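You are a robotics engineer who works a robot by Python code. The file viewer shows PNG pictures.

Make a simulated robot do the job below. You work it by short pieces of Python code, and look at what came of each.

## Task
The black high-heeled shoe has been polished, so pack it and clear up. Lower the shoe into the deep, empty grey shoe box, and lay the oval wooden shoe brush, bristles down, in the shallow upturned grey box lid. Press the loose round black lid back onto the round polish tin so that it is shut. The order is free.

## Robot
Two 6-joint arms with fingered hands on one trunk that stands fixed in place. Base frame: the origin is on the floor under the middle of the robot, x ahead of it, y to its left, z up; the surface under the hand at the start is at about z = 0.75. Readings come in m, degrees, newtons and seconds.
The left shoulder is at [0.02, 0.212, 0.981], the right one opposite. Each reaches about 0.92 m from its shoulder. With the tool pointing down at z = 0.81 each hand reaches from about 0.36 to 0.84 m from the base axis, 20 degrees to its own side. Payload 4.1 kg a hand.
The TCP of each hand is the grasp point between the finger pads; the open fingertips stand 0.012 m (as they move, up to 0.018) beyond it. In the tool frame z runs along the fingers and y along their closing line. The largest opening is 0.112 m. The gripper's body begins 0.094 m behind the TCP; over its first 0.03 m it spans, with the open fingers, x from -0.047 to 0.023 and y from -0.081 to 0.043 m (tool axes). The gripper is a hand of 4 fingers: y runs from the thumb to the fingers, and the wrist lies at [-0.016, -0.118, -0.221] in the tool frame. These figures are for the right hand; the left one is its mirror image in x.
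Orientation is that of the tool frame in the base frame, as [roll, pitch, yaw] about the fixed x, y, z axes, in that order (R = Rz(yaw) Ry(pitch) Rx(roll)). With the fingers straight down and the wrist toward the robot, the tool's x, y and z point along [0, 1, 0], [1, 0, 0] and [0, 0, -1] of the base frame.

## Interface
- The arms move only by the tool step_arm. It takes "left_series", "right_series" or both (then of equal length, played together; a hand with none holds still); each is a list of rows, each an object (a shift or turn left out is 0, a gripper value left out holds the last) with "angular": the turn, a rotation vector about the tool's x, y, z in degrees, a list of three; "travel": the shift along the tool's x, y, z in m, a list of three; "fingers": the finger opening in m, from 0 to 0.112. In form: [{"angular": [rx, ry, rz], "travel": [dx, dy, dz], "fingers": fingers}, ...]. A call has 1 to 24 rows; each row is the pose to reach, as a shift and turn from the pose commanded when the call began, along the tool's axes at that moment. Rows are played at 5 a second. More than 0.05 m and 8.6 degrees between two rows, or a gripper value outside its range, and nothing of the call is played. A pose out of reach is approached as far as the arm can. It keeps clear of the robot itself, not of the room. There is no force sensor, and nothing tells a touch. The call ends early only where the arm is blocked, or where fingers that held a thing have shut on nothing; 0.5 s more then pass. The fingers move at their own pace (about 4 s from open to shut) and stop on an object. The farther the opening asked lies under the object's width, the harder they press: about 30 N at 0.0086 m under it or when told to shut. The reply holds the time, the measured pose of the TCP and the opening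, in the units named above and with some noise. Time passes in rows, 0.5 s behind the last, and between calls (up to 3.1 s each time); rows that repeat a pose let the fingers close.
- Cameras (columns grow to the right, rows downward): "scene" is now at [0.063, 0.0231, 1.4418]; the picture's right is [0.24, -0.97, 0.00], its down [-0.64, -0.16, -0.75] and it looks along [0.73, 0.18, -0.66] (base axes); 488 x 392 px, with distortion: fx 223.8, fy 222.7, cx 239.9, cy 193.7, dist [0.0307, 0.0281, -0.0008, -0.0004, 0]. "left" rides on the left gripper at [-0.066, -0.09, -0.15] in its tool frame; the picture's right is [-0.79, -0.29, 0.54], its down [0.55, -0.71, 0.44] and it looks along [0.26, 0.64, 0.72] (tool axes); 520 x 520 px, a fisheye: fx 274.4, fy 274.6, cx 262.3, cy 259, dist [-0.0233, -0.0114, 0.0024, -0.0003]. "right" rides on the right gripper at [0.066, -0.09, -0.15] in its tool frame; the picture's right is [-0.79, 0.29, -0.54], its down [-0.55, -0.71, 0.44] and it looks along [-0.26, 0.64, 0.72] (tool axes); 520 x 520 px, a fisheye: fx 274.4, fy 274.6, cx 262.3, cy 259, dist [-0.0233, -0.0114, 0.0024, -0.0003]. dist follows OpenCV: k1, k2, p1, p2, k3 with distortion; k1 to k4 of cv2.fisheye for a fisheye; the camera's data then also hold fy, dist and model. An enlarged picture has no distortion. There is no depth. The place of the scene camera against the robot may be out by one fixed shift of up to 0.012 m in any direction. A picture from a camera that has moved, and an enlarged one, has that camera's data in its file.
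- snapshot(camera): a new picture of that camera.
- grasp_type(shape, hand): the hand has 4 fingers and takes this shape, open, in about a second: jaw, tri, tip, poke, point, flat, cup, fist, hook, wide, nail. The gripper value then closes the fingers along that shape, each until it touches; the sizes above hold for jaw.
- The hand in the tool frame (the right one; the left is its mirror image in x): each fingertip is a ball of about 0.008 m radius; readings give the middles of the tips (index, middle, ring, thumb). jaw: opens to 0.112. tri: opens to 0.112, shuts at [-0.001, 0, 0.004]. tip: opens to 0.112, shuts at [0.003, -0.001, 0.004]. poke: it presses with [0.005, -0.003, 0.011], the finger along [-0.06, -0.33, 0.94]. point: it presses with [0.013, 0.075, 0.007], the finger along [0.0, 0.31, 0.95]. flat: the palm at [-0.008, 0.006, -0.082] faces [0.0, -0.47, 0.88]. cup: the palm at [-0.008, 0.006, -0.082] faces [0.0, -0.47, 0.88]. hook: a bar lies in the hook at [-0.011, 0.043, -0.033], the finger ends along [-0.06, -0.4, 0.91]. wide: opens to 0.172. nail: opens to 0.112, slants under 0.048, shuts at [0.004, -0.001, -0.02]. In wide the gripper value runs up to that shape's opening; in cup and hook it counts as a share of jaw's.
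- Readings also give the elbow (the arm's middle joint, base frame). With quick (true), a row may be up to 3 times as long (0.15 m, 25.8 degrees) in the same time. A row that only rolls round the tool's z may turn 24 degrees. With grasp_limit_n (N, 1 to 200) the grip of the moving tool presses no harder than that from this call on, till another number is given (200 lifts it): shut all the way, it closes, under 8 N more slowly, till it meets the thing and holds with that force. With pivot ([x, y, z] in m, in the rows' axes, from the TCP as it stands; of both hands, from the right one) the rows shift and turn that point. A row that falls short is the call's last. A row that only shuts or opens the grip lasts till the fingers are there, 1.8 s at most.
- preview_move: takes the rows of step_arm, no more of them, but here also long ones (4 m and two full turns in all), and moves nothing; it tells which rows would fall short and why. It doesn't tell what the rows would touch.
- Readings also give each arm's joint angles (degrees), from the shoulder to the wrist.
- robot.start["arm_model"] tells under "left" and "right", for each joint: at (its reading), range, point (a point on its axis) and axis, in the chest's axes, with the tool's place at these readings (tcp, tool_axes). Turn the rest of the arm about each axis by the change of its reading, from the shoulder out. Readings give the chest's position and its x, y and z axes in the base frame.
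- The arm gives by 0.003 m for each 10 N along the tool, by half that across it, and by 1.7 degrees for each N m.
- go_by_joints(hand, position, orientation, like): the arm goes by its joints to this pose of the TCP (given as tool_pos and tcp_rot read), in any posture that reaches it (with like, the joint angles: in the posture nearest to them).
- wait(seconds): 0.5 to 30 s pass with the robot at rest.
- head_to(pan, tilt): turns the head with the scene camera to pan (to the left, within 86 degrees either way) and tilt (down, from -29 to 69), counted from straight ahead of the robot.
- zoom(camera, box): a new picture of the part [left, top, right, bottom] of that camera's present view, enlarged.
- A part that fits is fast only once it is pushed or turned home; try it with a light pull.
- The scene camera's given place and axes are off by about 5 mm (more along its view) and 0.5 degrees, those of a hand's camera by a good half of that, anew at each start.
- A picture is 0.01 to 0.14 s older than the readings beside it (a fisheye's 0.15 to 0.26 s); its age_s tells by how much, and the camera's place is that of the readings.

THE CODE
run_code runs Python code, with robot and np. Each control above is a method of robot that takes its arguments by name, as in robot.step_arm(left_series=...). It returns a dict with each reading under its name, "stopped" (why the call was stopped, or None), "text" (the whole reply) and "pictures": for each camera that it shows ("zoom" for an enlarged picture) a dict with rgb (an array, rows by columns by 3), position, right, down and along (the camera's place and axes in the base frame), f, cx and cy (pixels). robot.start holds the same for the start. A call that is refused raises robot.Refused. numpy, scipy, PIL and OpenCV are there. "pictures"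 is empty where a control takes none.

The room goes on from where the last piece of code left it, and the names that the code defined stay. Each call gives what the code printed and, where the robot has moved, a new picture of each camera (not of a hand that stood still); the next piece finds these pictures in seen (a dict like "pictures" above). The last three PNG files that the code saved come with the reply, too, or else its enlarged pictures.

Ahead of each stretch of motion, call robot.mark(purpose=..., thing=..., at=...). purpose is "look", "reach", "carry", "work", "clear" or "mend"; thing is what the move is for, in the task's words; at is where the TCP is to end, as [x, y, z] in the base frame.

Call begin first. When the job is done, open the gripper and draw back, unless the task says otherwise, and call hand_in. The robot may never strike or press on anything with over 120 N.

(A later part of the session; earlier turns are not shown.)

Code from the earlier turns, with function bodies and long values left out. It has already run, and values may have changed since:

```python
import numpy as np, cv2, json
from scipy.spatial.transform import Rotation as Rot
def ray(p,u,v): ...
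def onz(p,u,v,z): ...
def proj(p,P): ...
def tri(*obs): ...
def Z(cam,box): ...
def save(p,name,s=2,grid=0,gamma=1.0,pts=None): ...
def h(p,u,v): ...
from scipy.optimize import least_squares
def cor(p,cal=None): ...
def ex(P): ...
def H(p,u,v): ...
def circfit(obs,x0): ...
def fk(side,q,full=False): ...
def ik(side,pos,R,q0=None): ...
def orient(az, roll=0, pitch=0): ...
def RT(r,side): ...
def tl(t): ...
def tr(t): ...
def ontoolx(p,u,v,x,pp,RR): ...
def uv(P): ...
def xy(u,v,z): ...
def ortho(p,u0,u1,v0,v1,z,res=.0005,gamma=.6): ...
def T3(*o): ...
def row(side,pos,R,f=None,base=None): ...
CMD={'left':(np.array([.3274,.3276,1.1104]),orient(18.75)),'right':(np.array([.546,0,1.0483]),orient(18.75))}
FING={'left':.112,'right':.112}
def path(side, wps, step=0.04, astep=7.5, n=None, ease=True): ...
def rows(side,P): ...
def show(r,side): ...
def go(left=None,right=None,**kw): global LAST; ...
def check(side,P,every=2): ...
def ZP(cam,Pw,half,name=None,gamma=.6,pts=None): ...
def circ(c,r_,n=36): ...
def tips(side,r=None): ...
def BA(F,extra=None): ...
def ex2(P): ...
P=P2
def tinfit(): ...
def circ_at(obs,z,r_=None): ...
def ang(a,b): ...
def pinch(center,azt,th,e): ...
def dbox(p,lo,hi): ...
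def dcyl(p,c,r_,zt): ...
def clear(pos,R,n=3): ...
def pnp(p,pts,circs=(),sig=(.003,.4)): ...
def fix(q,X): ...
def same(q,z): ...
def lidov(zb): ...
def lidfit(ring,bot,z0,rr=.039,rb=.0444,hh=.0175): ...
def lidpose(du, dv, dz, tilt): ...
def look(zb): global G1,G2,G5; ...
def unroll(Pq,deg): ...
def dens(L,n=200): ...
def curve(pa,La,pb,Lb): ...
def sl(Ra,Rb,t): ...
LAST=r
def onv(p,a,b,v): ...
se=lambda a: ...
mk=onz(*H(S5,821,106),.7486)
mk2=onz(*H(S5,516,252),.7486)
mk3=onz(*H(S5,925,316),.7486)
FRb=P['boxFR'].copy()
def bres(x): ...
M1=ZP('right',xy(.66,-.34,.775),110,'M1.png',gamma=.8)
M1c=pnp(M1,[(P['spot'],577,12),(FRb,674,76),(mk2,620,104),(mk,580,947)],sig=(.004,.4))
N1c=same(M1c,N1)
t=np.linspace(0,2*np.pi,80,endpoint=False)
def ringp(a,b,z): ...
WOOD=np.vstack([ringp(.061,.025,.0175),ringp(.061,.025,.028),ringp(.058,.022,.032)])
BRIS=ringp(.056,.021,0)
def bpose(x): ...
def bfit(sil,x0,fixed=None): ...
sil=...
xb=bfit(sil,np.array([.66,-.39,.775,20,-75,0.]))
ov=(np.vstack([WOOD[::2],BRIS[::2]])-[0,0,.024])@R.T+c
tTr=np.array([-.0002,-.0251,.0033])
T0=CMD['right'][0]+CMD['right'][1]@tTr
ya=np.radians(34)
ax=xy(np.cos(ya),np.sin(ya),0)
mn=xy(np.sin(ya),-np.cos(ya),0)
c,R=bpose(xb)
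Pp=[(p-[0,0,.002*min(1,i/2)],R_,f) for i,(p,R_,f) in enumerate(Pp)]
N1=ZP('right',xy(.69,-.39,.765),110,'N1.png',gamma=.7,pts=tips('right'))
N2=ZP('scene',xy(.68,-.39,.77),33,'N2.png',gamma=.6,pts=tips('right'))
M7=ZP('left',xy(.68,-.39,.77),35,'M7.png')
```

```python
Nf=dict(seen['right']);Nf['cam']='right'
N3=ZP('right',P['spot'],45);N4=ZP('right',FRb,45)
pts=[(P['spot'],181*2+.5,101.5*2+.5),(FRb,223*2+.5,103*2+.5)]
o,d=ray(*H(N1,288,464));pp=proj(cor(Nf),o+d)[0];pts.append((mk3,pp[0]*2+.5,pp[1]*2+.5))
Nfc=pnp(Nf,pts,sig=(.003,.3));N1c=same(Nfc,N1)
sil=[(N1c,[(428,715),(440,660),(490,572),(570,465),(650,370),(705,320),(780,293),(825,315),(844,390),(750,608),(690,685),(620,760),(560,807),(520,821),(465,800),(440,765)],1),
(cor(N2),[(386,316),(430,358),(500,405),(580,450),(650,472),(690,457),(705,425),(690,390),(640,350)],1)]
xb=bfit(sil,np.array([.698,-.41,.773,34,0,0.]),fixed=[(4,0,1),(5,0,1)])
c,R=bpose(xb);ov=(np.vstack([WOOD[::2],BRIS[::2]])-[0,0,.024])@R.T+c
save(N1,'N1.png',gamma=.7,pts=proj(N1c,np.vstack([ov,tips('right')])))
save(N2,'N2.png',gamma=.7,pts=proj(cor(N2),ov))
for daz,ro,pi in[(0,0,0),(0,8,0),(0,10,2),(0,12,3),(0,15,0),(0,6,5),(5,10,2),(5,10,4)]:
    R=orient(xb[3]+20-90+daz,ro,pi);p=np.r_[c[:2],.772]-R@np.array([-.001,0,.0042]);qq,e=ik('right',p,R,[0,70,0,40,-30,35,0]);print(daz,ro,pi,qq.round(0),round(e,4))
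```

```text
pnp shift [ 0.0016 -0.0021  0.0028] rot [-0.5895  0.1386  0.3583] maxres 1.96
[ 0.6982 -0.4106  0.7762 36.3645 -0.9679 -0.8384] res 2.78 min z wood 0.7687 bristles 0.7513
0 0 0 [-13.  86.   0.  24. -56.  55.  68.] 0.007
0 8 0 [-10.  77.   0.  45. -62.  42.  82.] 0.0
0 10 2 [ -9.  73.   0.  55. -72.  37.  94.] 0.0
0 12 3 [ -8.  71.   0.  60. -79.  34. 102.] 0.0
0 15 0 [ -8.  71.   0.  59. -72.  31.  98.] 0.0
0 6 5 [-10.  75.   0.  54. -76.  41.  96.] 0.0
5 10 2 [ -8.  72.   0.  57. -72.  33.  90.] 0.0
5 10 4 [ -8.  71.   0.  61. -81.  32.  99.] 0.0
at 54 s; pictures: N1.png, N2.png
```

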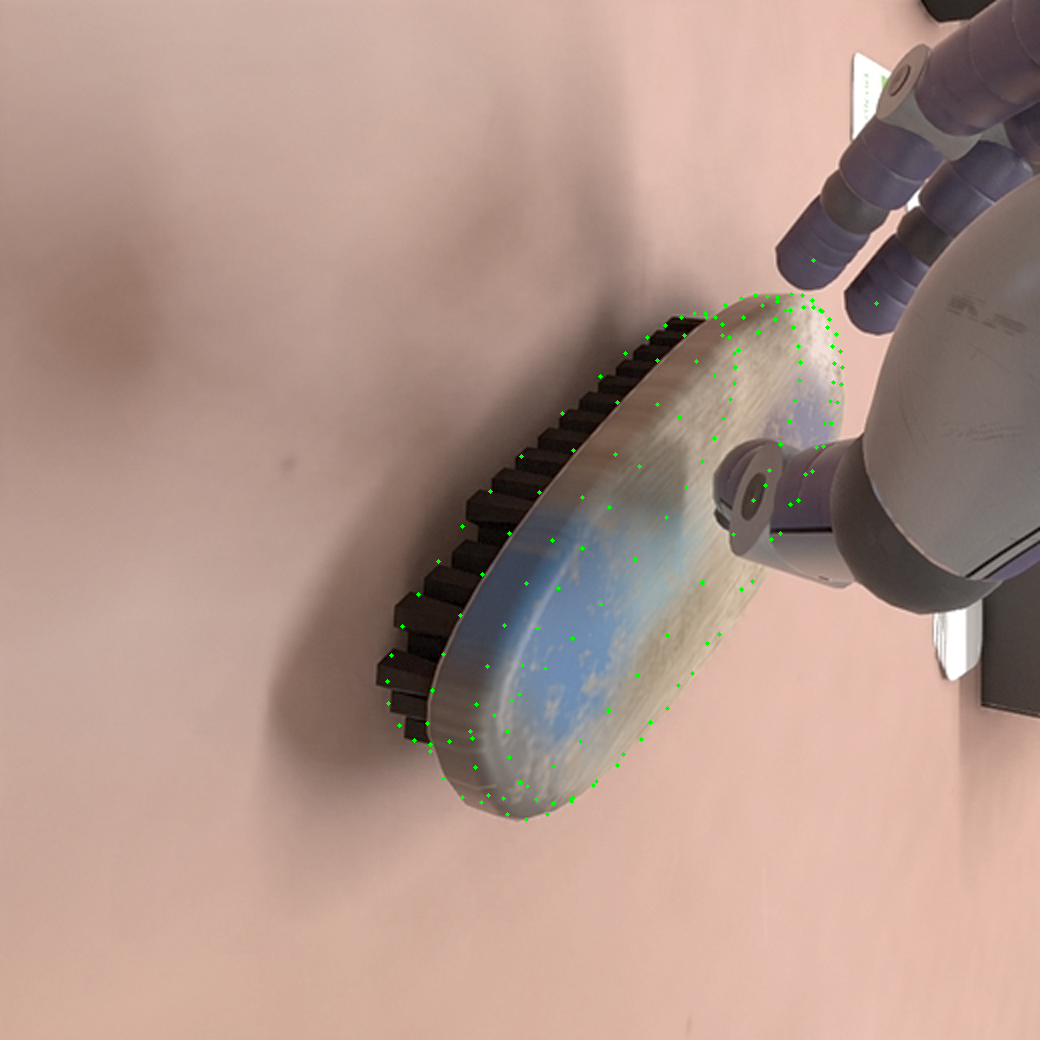

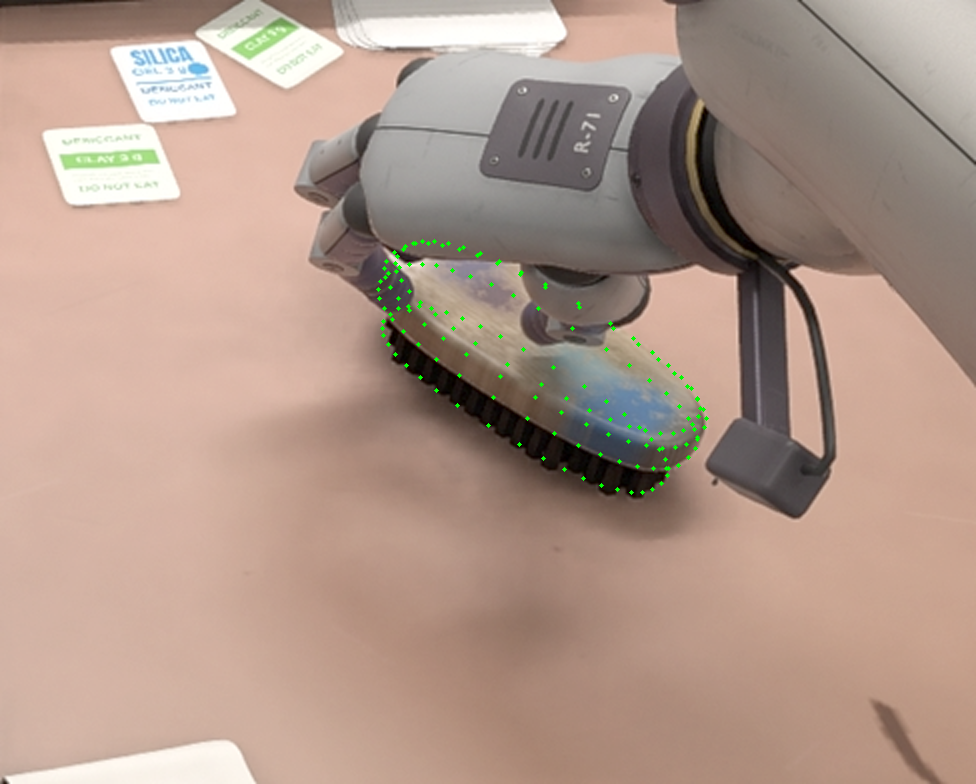

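```python
Rbr3=orient(-33.6,6,1);BCn=xy(.6985,-.411,.773)
pbr=BCn-Rbr3@np.array([-.001,0,.0042]);phb=pbr+[0,0,.035]
p0,R0=CMD['right'];FING['right']=.035
PR=path('right',[(p0+xy(-.02,0,.035),sl(R0,Rbr3,.45),.085),(phb,Rbr3,.085)],astep=8.2)
PR=[(p,R_,min(.085,.035+.005*(i+1))) for i,(p,R_,f) in enumerate(PR)]
check('right',PR,2)
assert 'every row' in robot.preview_move(right_series=rows('right',PR))['text']
robot.mark(purpose='reach',thing='oval wooden shoe brush',at=pbr.tolist())
r=go(right=PR)
N1=ZP('right',xy(.69,-.405,.785),110,'N1.png',gamma=.7,pts=np.vstack([ov,tips('right')]))
N2=ZP('scene',xy(.69,-.41,.78),33,'N2.png',gamma=.6,pts=tips('right'))
```

```text
0 tcp [ 0.701 -0.383  0.805] q [ -7.  70.   0.  42.  13.  31. -91.] e0.0000 elb [ 0.29 -0.32  1.09] wr [ 0.55 -0.41  1.  ]
2 tcp [ 0.697 -0.384  0.813] q [ -8.  66.   0.  52.   5.  20. -71.] e0.0000 elb [ 0.28 -0.32  1.11] wr [ 0.54 -0.4   1.01]
4 tcp [ 0.693 -0.386  0.819] q [ -8.  62.   0.  69. -51.   5.  -2.] e0.0030 elb [ 0.27 -0.33  1.13] wr [ 0.53 -0.38  1.01]
6 tcp [ 0.692 -0.389  0.822] q [  -3.   61.    0.   74. -116.    8.   74.] e0.0000 elb [ 0.26 -0.35  1.13] wr [ 0.53 -0.36  1.02]
8 tcp [ 0.691 -0.393  0.823] q [  -6.   62.    0.   73. -103.   17.   78.] e0.0000 elb [ 0.26 -0.34  1.13] wr [ 0.54 -0.35  1.02]
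10 tcp [ 0.693 -0.398  0.822] q [ -9.  64.   0.  69. -88.  26.  79.] e0.0000 elb [ 0.27 -0.32  1.12] wr [ 0.55 -0.34  1.02]
12 tcp [ 0.695 -0.404  0.818] q [-11.  68.   0.  59. -74.  35.  80.] e0.0000 elb [ 0.29 -0.3   1.1 ] wr [ 0.57 -0.33  1.03]
14 tcp [ 0.698 -0.409  0.813] q [-12.  74.   0.  44. -61.  45.  78.] e0.0000 elb [ 0.3  -0.28  1.07] wr [ 0.59 -0.34  1.03]
15 tcp [ 0.699 -0.411  0.812] q [-12.  76.   0.  40. -58.  48.  76.] e0.0000 elb [ 0.31 -0.28  1.06] wr [ 0.59 -0.34  1.03]
right hand would fall short: row 5, 6 (row 5: the arm can't take that pose from this posture; short by 0.001 m and 3.0 degrees; another posture of the arm reaches the last pose)
right fingertips at the last pose, as now bent (base frame): [[0.823, -0.153, 0.81], [0.813, -0.169, 0.808], [0.762, -0.161, 0.854], [0.776, -0.132, 0.809]]
Traceback (most recent call last):
  File "code66", line 7, in <module>
    assert 'every row' in robot.preview_move(right_series=rows('right',PR))['text']
           ^^^^^^^^^^^^^^^^^^^^^^^^^^^^^^^^^^^^^^^^^^^^^^^^^^^^^^^^^^^^^^^^^^^^^^^^
AssertionError
at 54 s; pictures: scene
```

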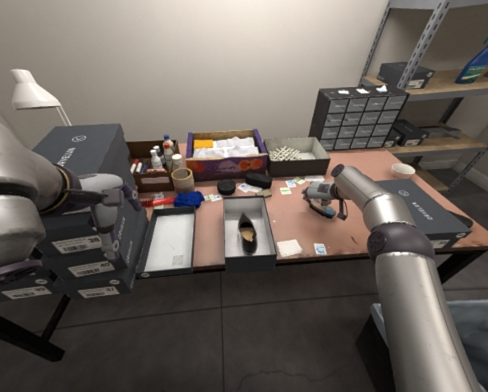

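```python
qa=np.array(LAST['right_joint angles']);qb=ik('right',phb,Rbr3,[-12,76,0,40,-58,48,76])[0]
def Rj(s):return fk('right',qa+(qb-qa)*s)[1]
PR=path('right',[(p0+(phb-p0)*.25+xy(-.003,0,.018),Rj(.25),None),(p0+(phb-p0)*.5+xy(0,0,.02),Rj(.5),None),(p0+(phb-p0)*.75+xy(0,0,.016),Rj(.75),None),(phb,Rbr3,None)],astep=8.2)
PR=[(p,R_,min(.085,.035+.005*(i+1))) for i,(p,R_,f) in enumerate(PR)]
check('right',PR,2)
assert 'every row' in robot.preview_move(right_series=rows('right',PR))['text']
robot.mark(purpose='reach',thing='oval wooden shoe brush',at=pbr.tolist())
r=go(right=PR)
N1=ZP('right',xy(.69,-.405,.785),110,'N1.png',gamma=.7,pts=np.vstack([ov,tips('right')]))
N2=ZP('scene',xy(.69,-.41,.78),33,'N2.png',gamma=.6,pts=tips('right'))
```

```text
0 tcp [ 0.702 -0.384  0.805] q [ -7.  71.   0.  38.  11.  35. -89.] e0.0000 elb [ 0.29 -0.32  1.08] wr [ 0.55 -0.42  1.  ]
2 tcp [ 0.7   -0.387  0.814] q [ -8.  74.   0.  30.   2.  41. -68.] e0.0000 elb [ 0.3  -0.3   1.06] wr [ 0.56 -0.41  1.02]
4 tcp [ 0.699 -0.391  0.822] q [-10.  80.   0.  15.  -6.  52. -47.] e0.0059 elb [ 0.31 -0.29  1.03] wr [ 0.57 -0.4   1.04]
6 tcp [ 0.7   -0.395  0.826] q [-11.  80.   0.  16. -15.  52. -27.] e0.0139 elb [ 0.31 -0.28  1.03] wr [ 0.58 -0.39  1.05]
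8 tcp [ 0.7   -0.398  0.827] q [-11.  80.   0.  18. -23.  51.  -6.] e0.0164 elb [ 0.31 -0.28  1.03] wr [ 0.58 -0.38  1.05]
10 tcp [ 0.7   -0.402  0.826] q [-12.  80.   0.  20. -31.  51.  15.] e0.0138 elb [ 0.31 -0.27  1.03] wr [ 0.59 -0.37  1.05]
12 tcp [ 0.7   -0.405  0.822] q [-12.  81.   0.  22. -40.  52.  36.] e0.0060 elb [ 0.31 -0.27  1.03] wr [ 0.59 -0.36  1.05]
14 tcp [ 0.699 -0.409  0.816] q [-13.  86.   0.  14. -45.  57.  52.] e0.0000 elb [ 0.32 -0.25  1.  ] wr [ 0.6  -0.34  1.04]
16 tcp [ 0.699 -0.411  0.812] q [-13.  90.   0.   8. -48.  60.  59.] e0.0000 elb [ 0.32 -0.24  0.98] wr [ 0.59 -0.34  1.03]
right hand would fall short: row 5, 6, 7, 8, 9, 10, 11, 12, 13 (row 5: the arm is stretched; short by 0.005 m and 8.0 degrees; another posture of the arm reaches the last pose)
right fingertips at the last pose, as now bent (base frame): [[0.823, -0.153, 0.81], [0.813, -0.169, 0.808], [0.762, -0.161, 0.854], [0.776, -0.132, 0.809]]
Traceback (most recent call last):
  File "code67", line 6, in <module>
    assert 'every row' in robot.preview_move(right_series=rows('right',PR))['text']
           ^^^^^^^^^^^^^^^^^^^^^^^^^^^^^^^^^^^^^^^^^^^^^^^^^^^^^^^^^^^^^^^^^^^^^^^^
AssertionError
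at 54 s; pictures: scene
```

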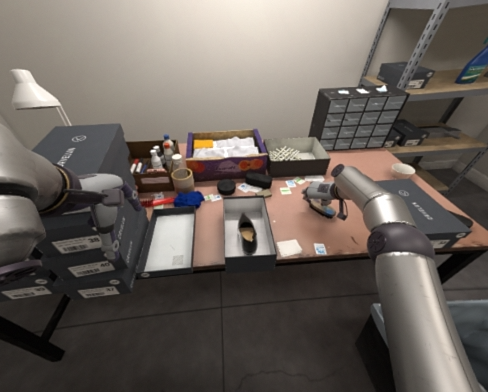

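```python
n=17;w=np.array([min(1,(i+1)/2.5,(n-i)/2.5) for i in range(n)]);ss=np.cumsum(w)/w.sum()
ea=p0-fk('right',qa)[0]
PR=[]
for i,s in enumerate(ss):
    qq=qa+(qb-qa)*s+np.sin(np.pi*s)*np.array([0,-5,0,5,0,-7,0])
    p,R_=fk('right',qq);PR.append((p+ea*(1-s)+np.array([0,0,.004])*np.sin(np.pi*s),Rot.from_matrix(R_).as_matrix(),min(.085,.035+.005*(i+1))))
PR[-1]=(phb,Rbr3,.085)
check('right',PR,1)
print([round(np.degrees(Rot.from_matrix(a[1].T@b[1]).magnitude()),1) for a,b in zip(PR,PR[1:])])
```

```text
0 tcp [ 0.7   -0.385  0.804] q [ -7.  71.   0.  39.  12.  34. -90.] e0.0000 elb [ 0.29 -0.32  1.08] wr [ 0.55 -0.42  1.  ]
1 tcp [ 0.695 -0.389  0.807] q [ -7.  70.   0.  40.   8.  34. -81.] e0.0000 elb [ 0.29 -0.32  1.08] wr [ 0.55 -0.42  1.01]
2 tcp [ 0.691 -0.393  0.811] q [ -7.  69.   0.  41.   4.  34. -70.] e0.0000 elb [ 0.29 -0.32  1.09] wr [ 0.55 -0.42  1.02]
3 tcp [ 0.687 -0.396  0.815] q [ -8.  69.   0.  42.  -1.  33. -59.] e0.0000 elb [ 0.29 -0.32  1.09] wr [ 0.55 -0.41  1.03]
4 tcp [ 0.684 -0.398  0.819] q [ -8.  68.   0.  42.  -6.  33. -47.] e0.0000 elb [ 0.29 -0.32  1.1 ] wr [ 0.55 -0.41  1.03]
5 tcp [ 0.682 -0.399  0.822] q [ -9.  68.   0.  43. -10.  33. -36.] e0.0000 elb [ 0.28 -0.31  1.1 ] wr [ 0.55 -0.41  1.04]
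6 tcp [ 0.681 -0.399  0.825] q [ -9.  68.   0.  43. -15.  34. -25.] e0.0000 elb [ 0.29 -0.31  1.1 ] wr [ 0.56 -0.41  1.04]
7 tcp [ 0.68  -0.4    0.826] q [ -9.  68.   0.  44. -20.  34. -14.] e0.0000 elb [ 0.29 -0.31  1.1 ] wr [ 0.56 -0.4   1.05]
8 tcp [ 0.68  -0.399  0.827] q [-10.  69.   0.  44. -24.  35.  -3.] e0.0000 elb [ 0.29 -0.31  1.1 ] wr [ 0.56 -0.4   1.05]
9 tcp [ 0.681 -0.399  0.826] q [-10.  69.   0.  44. -29.  36.   8.] e0.0000 elb [ 0.29 -0.3   1.1 ] wr [ 0.57 -0.39  1.05]
10 tcp [ 0.682 -0.399  0.825] q [-11.  70.   0.  43. -34.  38.  19.] e0.0000 elb [ 0.29 -0.3   1.09] wr [ 0.57 -0.38  1.05]
11 tcp [ 0.684 -0.4    0.822] q [-11.  71.   0.  43. -38.  39.  30.] e0.0000 elb [ 0.29 -0.3   1.09] wr [ 0.57 -0.38  1.05]
12 tcp [ 0.686 -0.401  0.819] q [-11.  72.   0.  42. -43.  41.  41.] e0.0000 elb [ 0.3  -0.29  1.08] wr [ 0.58 -0.37  1.04]
13 tcp [ 0.69  -0.403  0.816] q [-12.  73.   0.  41. -48.  43.  52.] e0.0000 elb [ 0.3  -0.29  1.07] wr [ 0.58 -0.36  1.04]
14 tcp [ 0.693 -0.406  0.814] q [-12.  75.   0.  41. -53.  45.  63.] e0.0000 elb [ 0.3  -0.28  1.07] wr [ 0.59 -0.35  1.04]
15 tcp [ 0.697 -0.409  0.813] q [-12.  76.   0.  40. -56.  47.  72.] e0.0000 elb [ 0.3  -0.28  1.06] wr [ 0.59 -0.34  1.03]
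16 tcp [ 0.699 -0.411  0.812] q [-12.  76.   0.  40. -58.  48.  76.] e0.0000 elb [ 0.31 -0.28  1.06] wr [ 0.59 -0.34  1.03]
every row is in reach
right fingertips at the last pose, as now bent (base frame): [[0.823, -0.153, 0.81], [0.813, -0.169, 0.808], [0.762, -0.161, 0.854], [0.776, -0.132, 0.809]]
[np.float64(5.9), np.float64(7.3), np.float64(7.2), np.float64(7.2), np.float64(7.2), np.float64(7.2), np.float64(7.2), np.float64(7.3), np.float64(7.4), np.float64(7.5), np.float64(7.6), np.float64(7.8), np.float64(7.9), np.float64(8.1), np.float64(6.6), np.float64(3.3)]
at 54 s; pictures: scene
```

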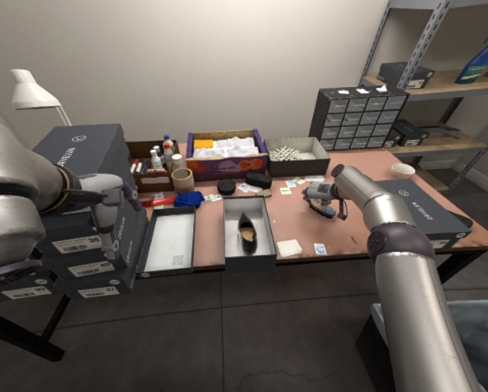

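```python
robot.mark(purpose='reach',thing='oval wooden shoe brush',at=pbr.tolist())
r=go(right=PR)
N1=ZP('right',xy(.69,-.405,.785),110,'N1.png',gamma=.7,pts=np.vstack([ov,tips('right')]))
N2=ZP('scene',xy(.69,-.41,.78),33,'N2.png',gamma=.6,pts=tips('right'))
M7=ZP('left',xy(.69,-.41,.78),35,'M7.png',pts=np.vstack([ov[:40],tips('right')]))
```

```text
t 57.7 stopped None
right pos [ 0.7983 -0.1455  0.8131] uv [ 0.7004 -0.4098  0.8131] err [0.0011 0.0013 0.0008] rot err [-0.12  0.1   0.21] w 0.085 q [-12.5, 76.8, 0.0, 38.4, -58.0, 48.3, 76.1]
tips [[0.0113, 0.0506, 0.0045], [-0.0112, 0.0504, 0.0058], [-0.0274, -0.0213, -0.0452], [-0.0008, -0.0512, 0.0025]]
tips uv [[0.7398, -0.4437, 0.8108], [0.7217, -0.4568, 0.8071], [0.6615, -0.4108, 0.8547], [0.6698, -0.3688, 0.8096]]
at 58 s; pictures: scene, right, N1.png, N2.png, M7.png
```

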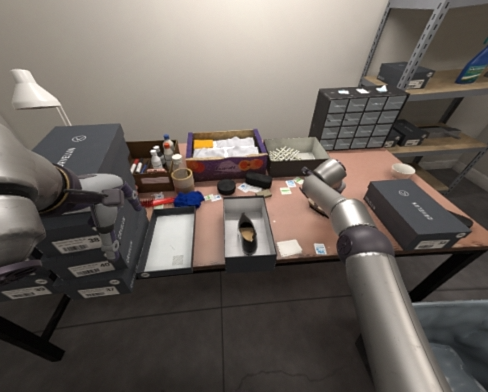

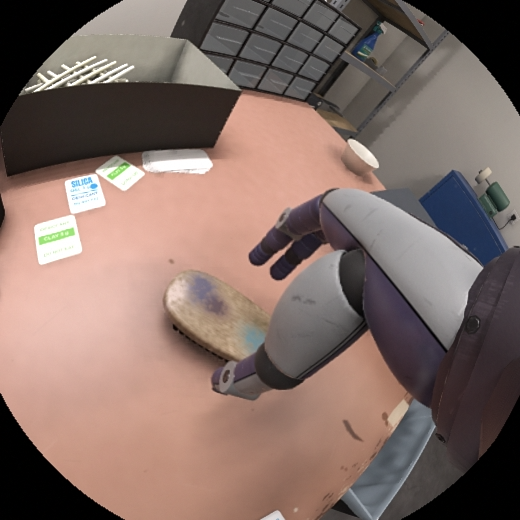

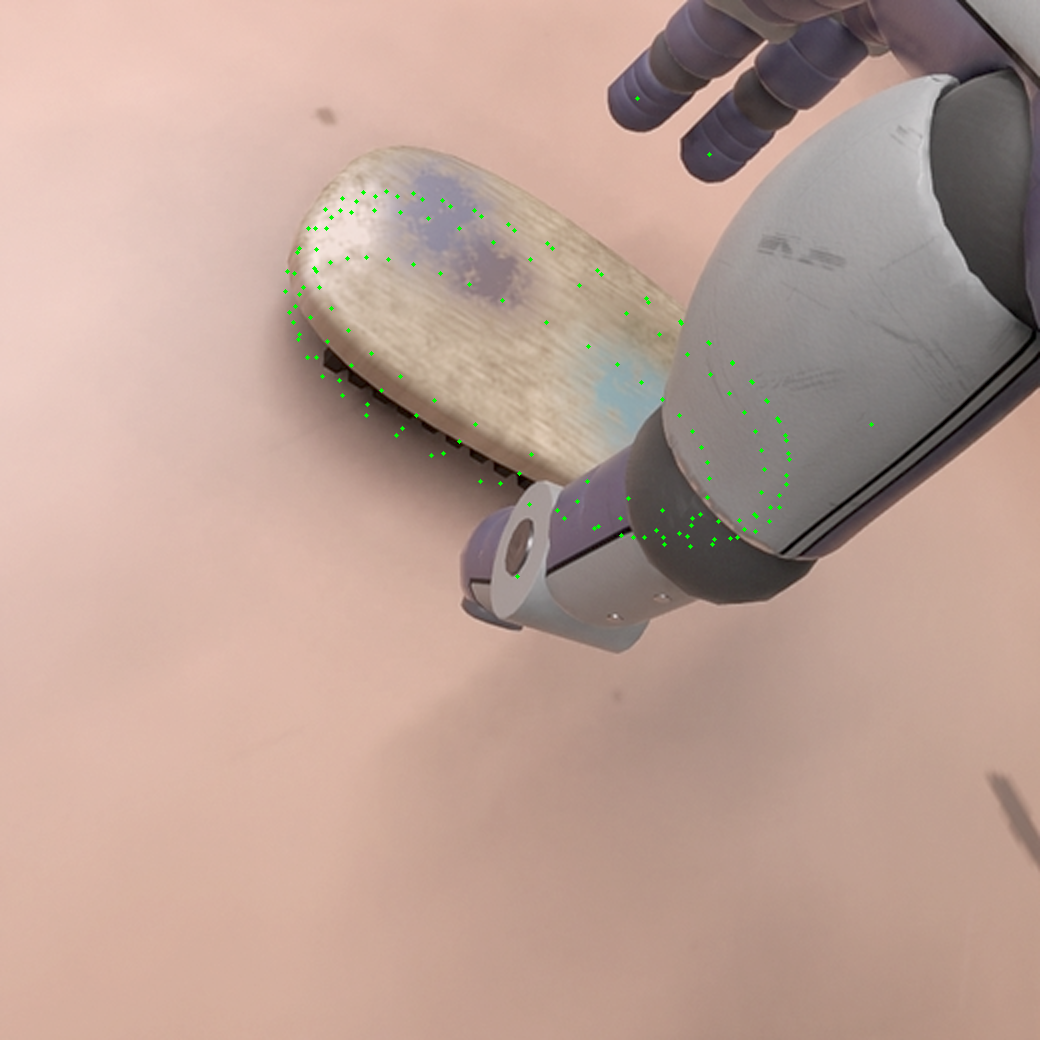

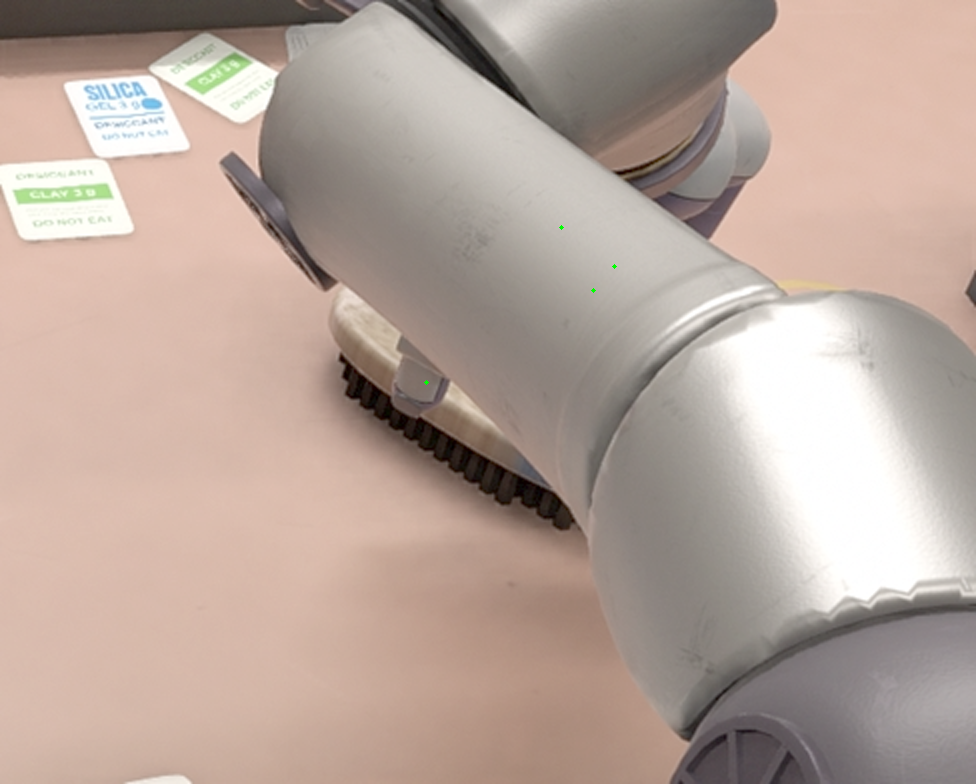

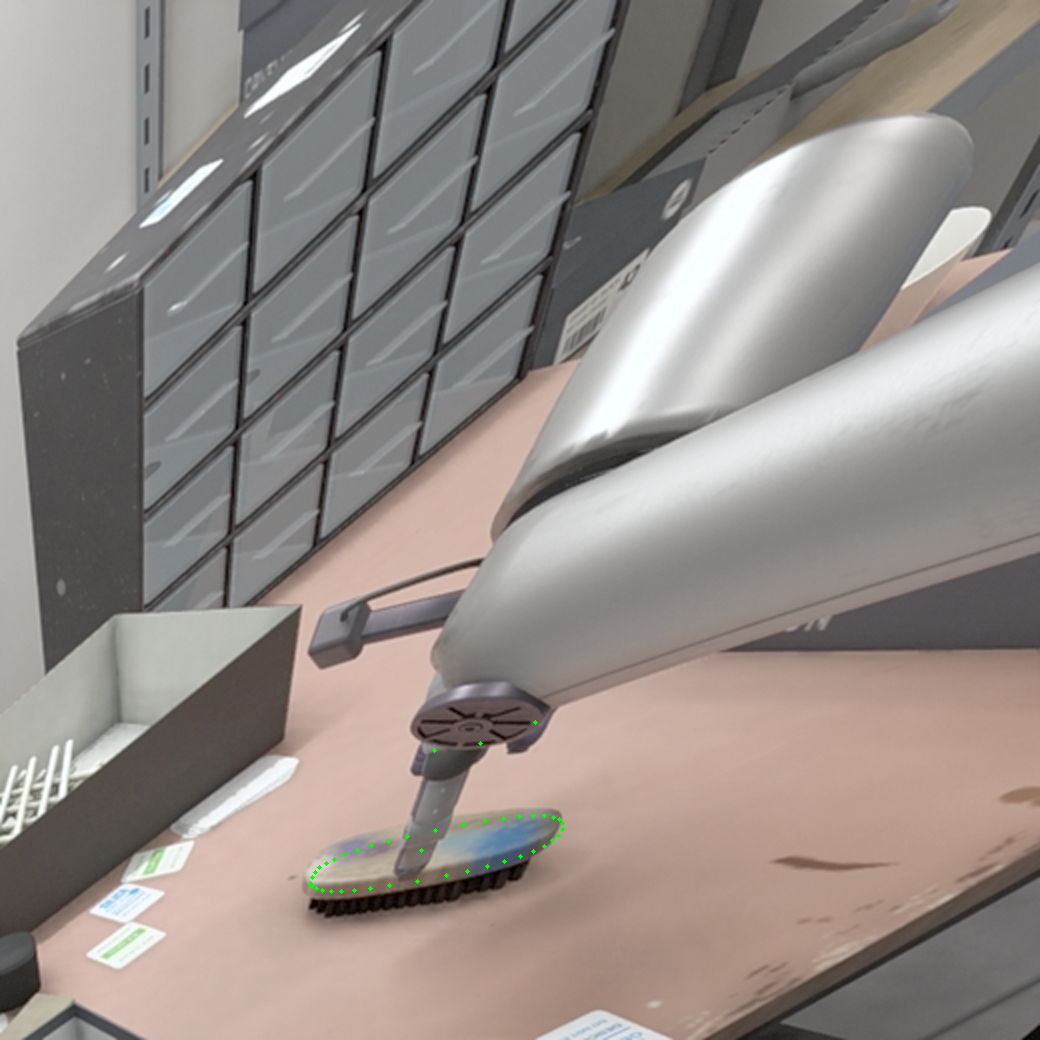

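```python
print(proj(cor(N1),[mk,mk3])*2)
N1d=pnp(N1,[(mk,326,116),(mk3,617,696)],sig=(.003,.3))
sil2=sil+[(N1d,[(289,270),(302,220),(335,178),(390,146),(440,155),(510,187),(580,230),(670,295),(305,315),(345,360),(420,415),(520,470)],1)]
def res(x):
    c,R=bpose(np.r_[x[:2],.7486,x[2],0,0]);W=np.vstack([ringp(x[3],x[4],x[5]),ringp(x[3],x[4],x[6]-.004),ringp(x[3]-.003,x[4]-.003,x[6])])@R.T+c;r=[]
    for cam,L,w in sil2:
        hull=cv2.convexHull((proj(cam,W)*2+.5).astype(np.float32));sc=np.linalg.norm(c-cam['position'])/cam['f']/2*1000
        r+=[w*sc*cv2.pointPolygonTest(hull,(float(a),float(b)),True) for a,b in L]
    return np.array(r)
st=np.diag([2e-4,2e-4,.2,2e-4,2e-4,2e-4,2e-4])
s=least_squares(res,np.array([.7,-.413,36,.063,.027,.0175,.032]),x_scale=np.diag(st)*50,jac=lambda x:np.stack([(res(x+d)-res(x-d))/(2*d.max()) for d in st],1));print(s.x,np.abs(s.fun).max())
xb2=s.x
c,R=bpose(np.r_[xb2[:2],.7486,xb2[2],0,0])
print('tips in brush frame',((tips('right')-c)@R),((fix(N1d,tips('right'))-c)@R))
```

```text
[[312.5323 120.1524]
 [613.1828 702.3614]]
pnp shift [-0.0003  0.0022  0.0007] rot [-0.0005  0.2222  0.4835] maxres 1.61
[ 0.7039 -0.4126 33.0431  0.0633  0.0278  0.0183  0.0315] 3.3683404658700073
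tips in brush frame [[ 0.0131 -0.0457  0.0622]
 [-0.0091 -0.0468  0.0585]
 [-0.0346  0.0246  0.1061]
 [-0.0047  0.0553  0.061 ]] [[ 0.0149 -0.0434  0.0625]
 [-0.0073 -0.0446  0.0588]
 [-0.0333  0.0263  0.1067]
 [-0.0038  0.0574  0.0616]]
at 58 s; pictures: none, as the robot has not moved
```

```python
Rbr4=orient(-36,8,1.5);BCn=xy(.7027,-.4145,.7722)
pbr=BCn-Rbr4@np.array([-.001,0,.0042]);print(ik('right',pbr,Rbr4,LAST['right_joint angles']))
p0=CMD['right'][0]
Pp=[(p0+(pbr-p0)*np.array([min(1,2*s),min(1,2*s),s]),sl(Rbr3,Rbr4,min(1,2.2*s)),None) for s in(.15,.42,.72,.92,1)]
assert 'every row' in robot.preview_move(right_series=rows('right',Pp))['text']
robot.mark(purpose='reach',thing='oval wooden shoe brush',at=pbr.tolist())
r=go(right=Pp)
print('tips in brush frame',((tips('right')-c)@R))
N1=ZP('right',xy(.70,-.41,.775),110,'N1.png',gamma=.7,pts=tips('right'))
N2=ZP('scene',xy(.69,-.41,.78),33,'N2.png',gamma=.6,pts=tips('right'))
M7=ZP('left',xy(.69,-.41,.78),35,'M7.png')
```

```text
(array([-10.6526,  78.4953,   0.    ,  42.207 , -63.5667,  43.9   ,
        85.0229]), np.float64(5.833300095727322e-14))
t 58.9 stopped None
right pos [ 0.8022 -0.1493  0.7759] uv [ 0.7028 -0.4147  0.7759] err [-0.     -0.0005 -0.0006] rot err [-0.06 -0.29 -0.2 ] w 0.085 q [-10.7, 78.6, 0.0, 41.8, -63.4, 44.1, 84.6]
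tips [[0.0113, 0.0506, 0.0045], [-0.0112, 0.0504, 0.0058], [-0.0274, -0.0213, -0.0452], [-0.0008, -0.0512, 0.0025]]
tips uv [[0.741, -0.4499, 0.7744], [0.7226, -0.4623, 0.77], [0.6627, -0.4148, 0.8164], [0.6737, -0.3726, 0.7719]]
tips in brush frame [[ 0.0107 -0.0516  0.0258]
 [-0.0114 -0.0519  0.0214]
 [-0.0357  0.0206  0.0678]
 [-0.0035  0.0499  0.0233]]
at 59 s; pictures: scene, right, N1.png, N2.png, M7.png
```

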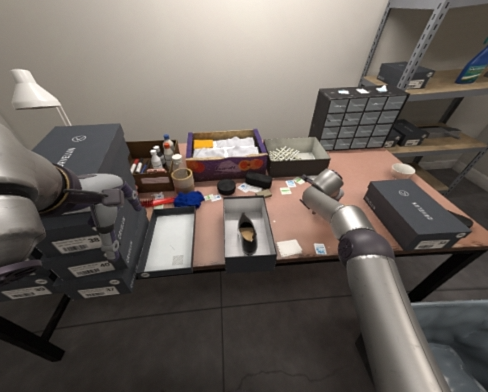

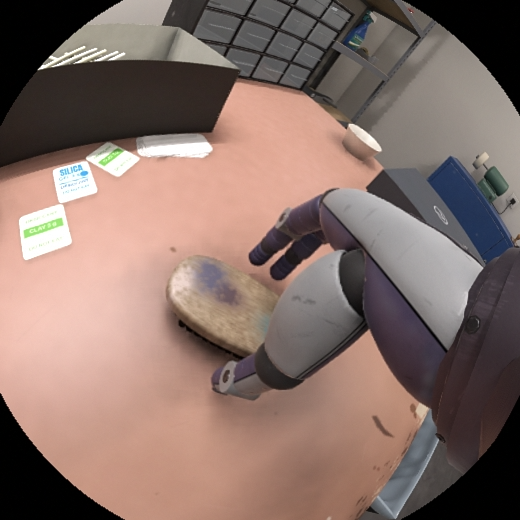

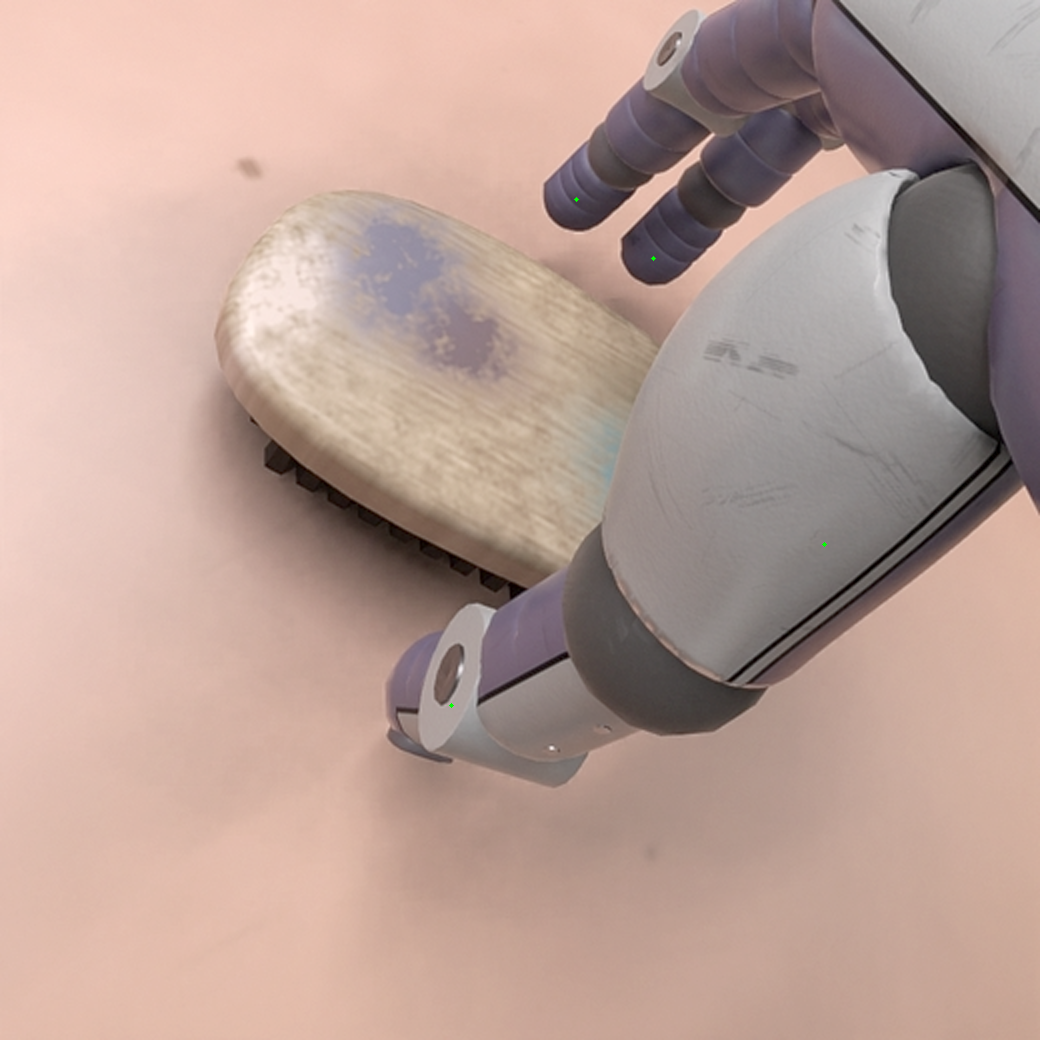

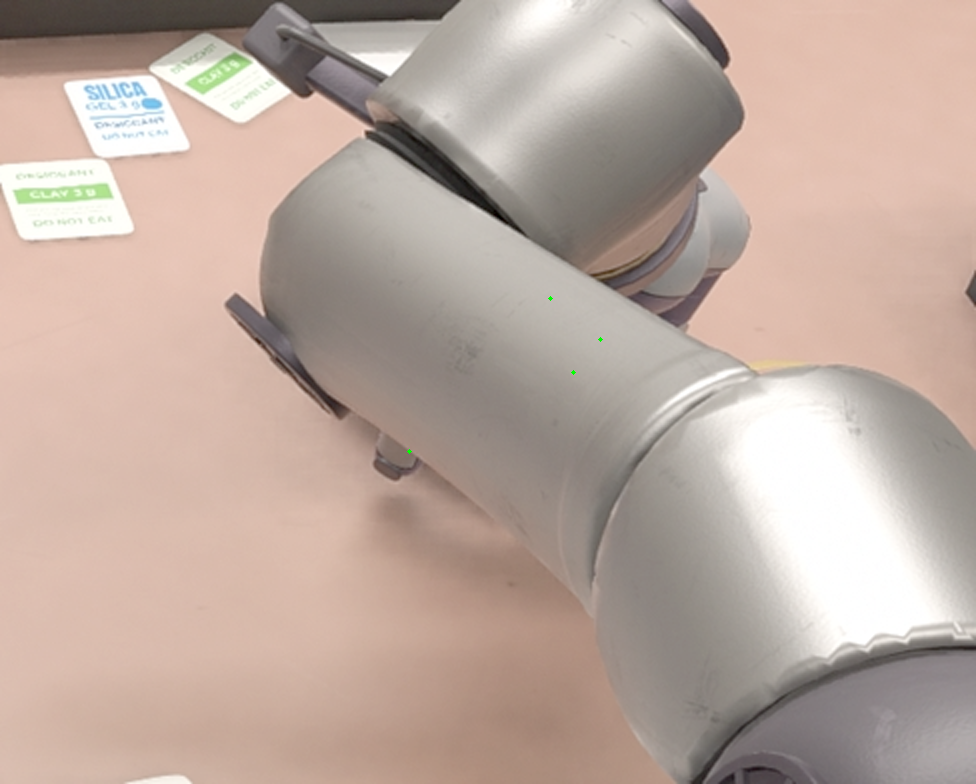

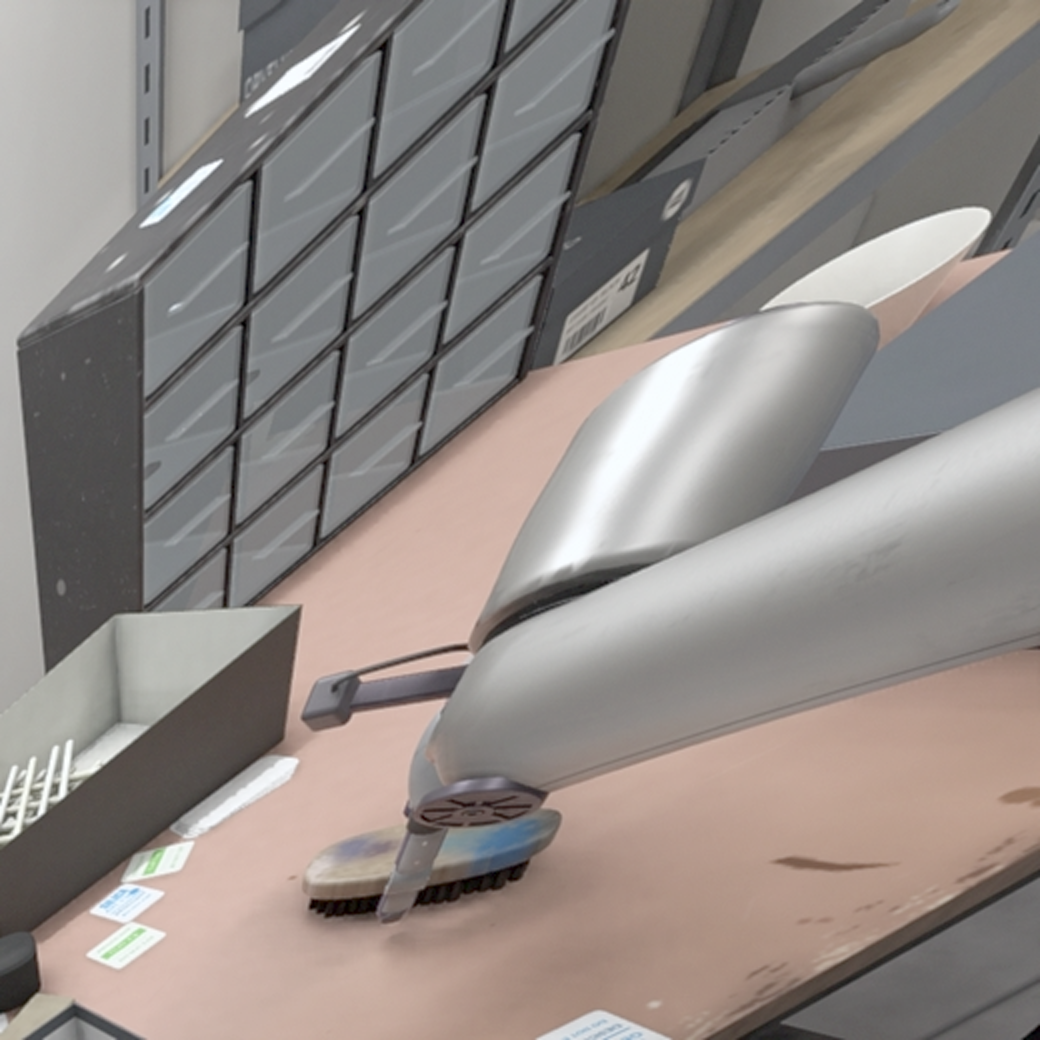

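```python
N1d=pnp(N1,[(mk,249,167),(mk3,651,852)],sig=(.003,.3))
X,e=tri(h(N1d,418,750),H(N2,386,470));print('nail',(X-c)@R,e)
tb=(fix(N1d,tips('right'))-c)@R;print(tb)
if .019<tb[[0,1,3],2].mean()<.028:
    robot.mark(purpose='reach',thing='oval wooden shoe brush',at=pbr.tolist())
    r=go(right=[(pbr,Rbr4,.042)],grasp_limit_n=12)
    N1=ZP('right',xy(.70,-.41,.775),110,'N1.png',gamma=.7)
    M7=ZP('left',xy(.69,-.41,.78),35,'M7.png')
```

```text
pnp shift [0.     0.0013 0.0011] rot [-0.0063  0.0962  0.2232] maxres 0.74
nail [-0.0018  0.0575  0.0173] [0.0005, 0.0005]
[[ 0.0119 -0.0504  0.0267]
 [-0.0103 -0.0508  0.0224]
 [-0.0348  0.0216  0.0689]
 [-0.0028  0.0511  0.0244]]
t 60.4 stopped None
right pos [ 0.8021 -0.1492  0.7762] uv [ 0.7027 -0.4145  0.7762] err [-0.0001 -0.0004 -0.0003] rot err [-0.05 -0.29 -0.29] w 0.0479 q [-10.8, 78.6, 0.0, 41.9, -63.4, 44.1, 84.6]
tips [[0.0092, 0.032, 0.0059], [-0.0112, 0.0299, 0.0046], [-0.0263, -0.0225, -0.0538], [0.0001, -0.0355, 0.0028]]
tips uv [[0.729, -0.4355, 0.7725], [0.711, -0.4453, 0.771], [0.6618, -0.4136, 0.8253], [0.6831, -0.385, 0.7725]]
at 60 s; pictures: scene, right, N1.png, M7.png
```

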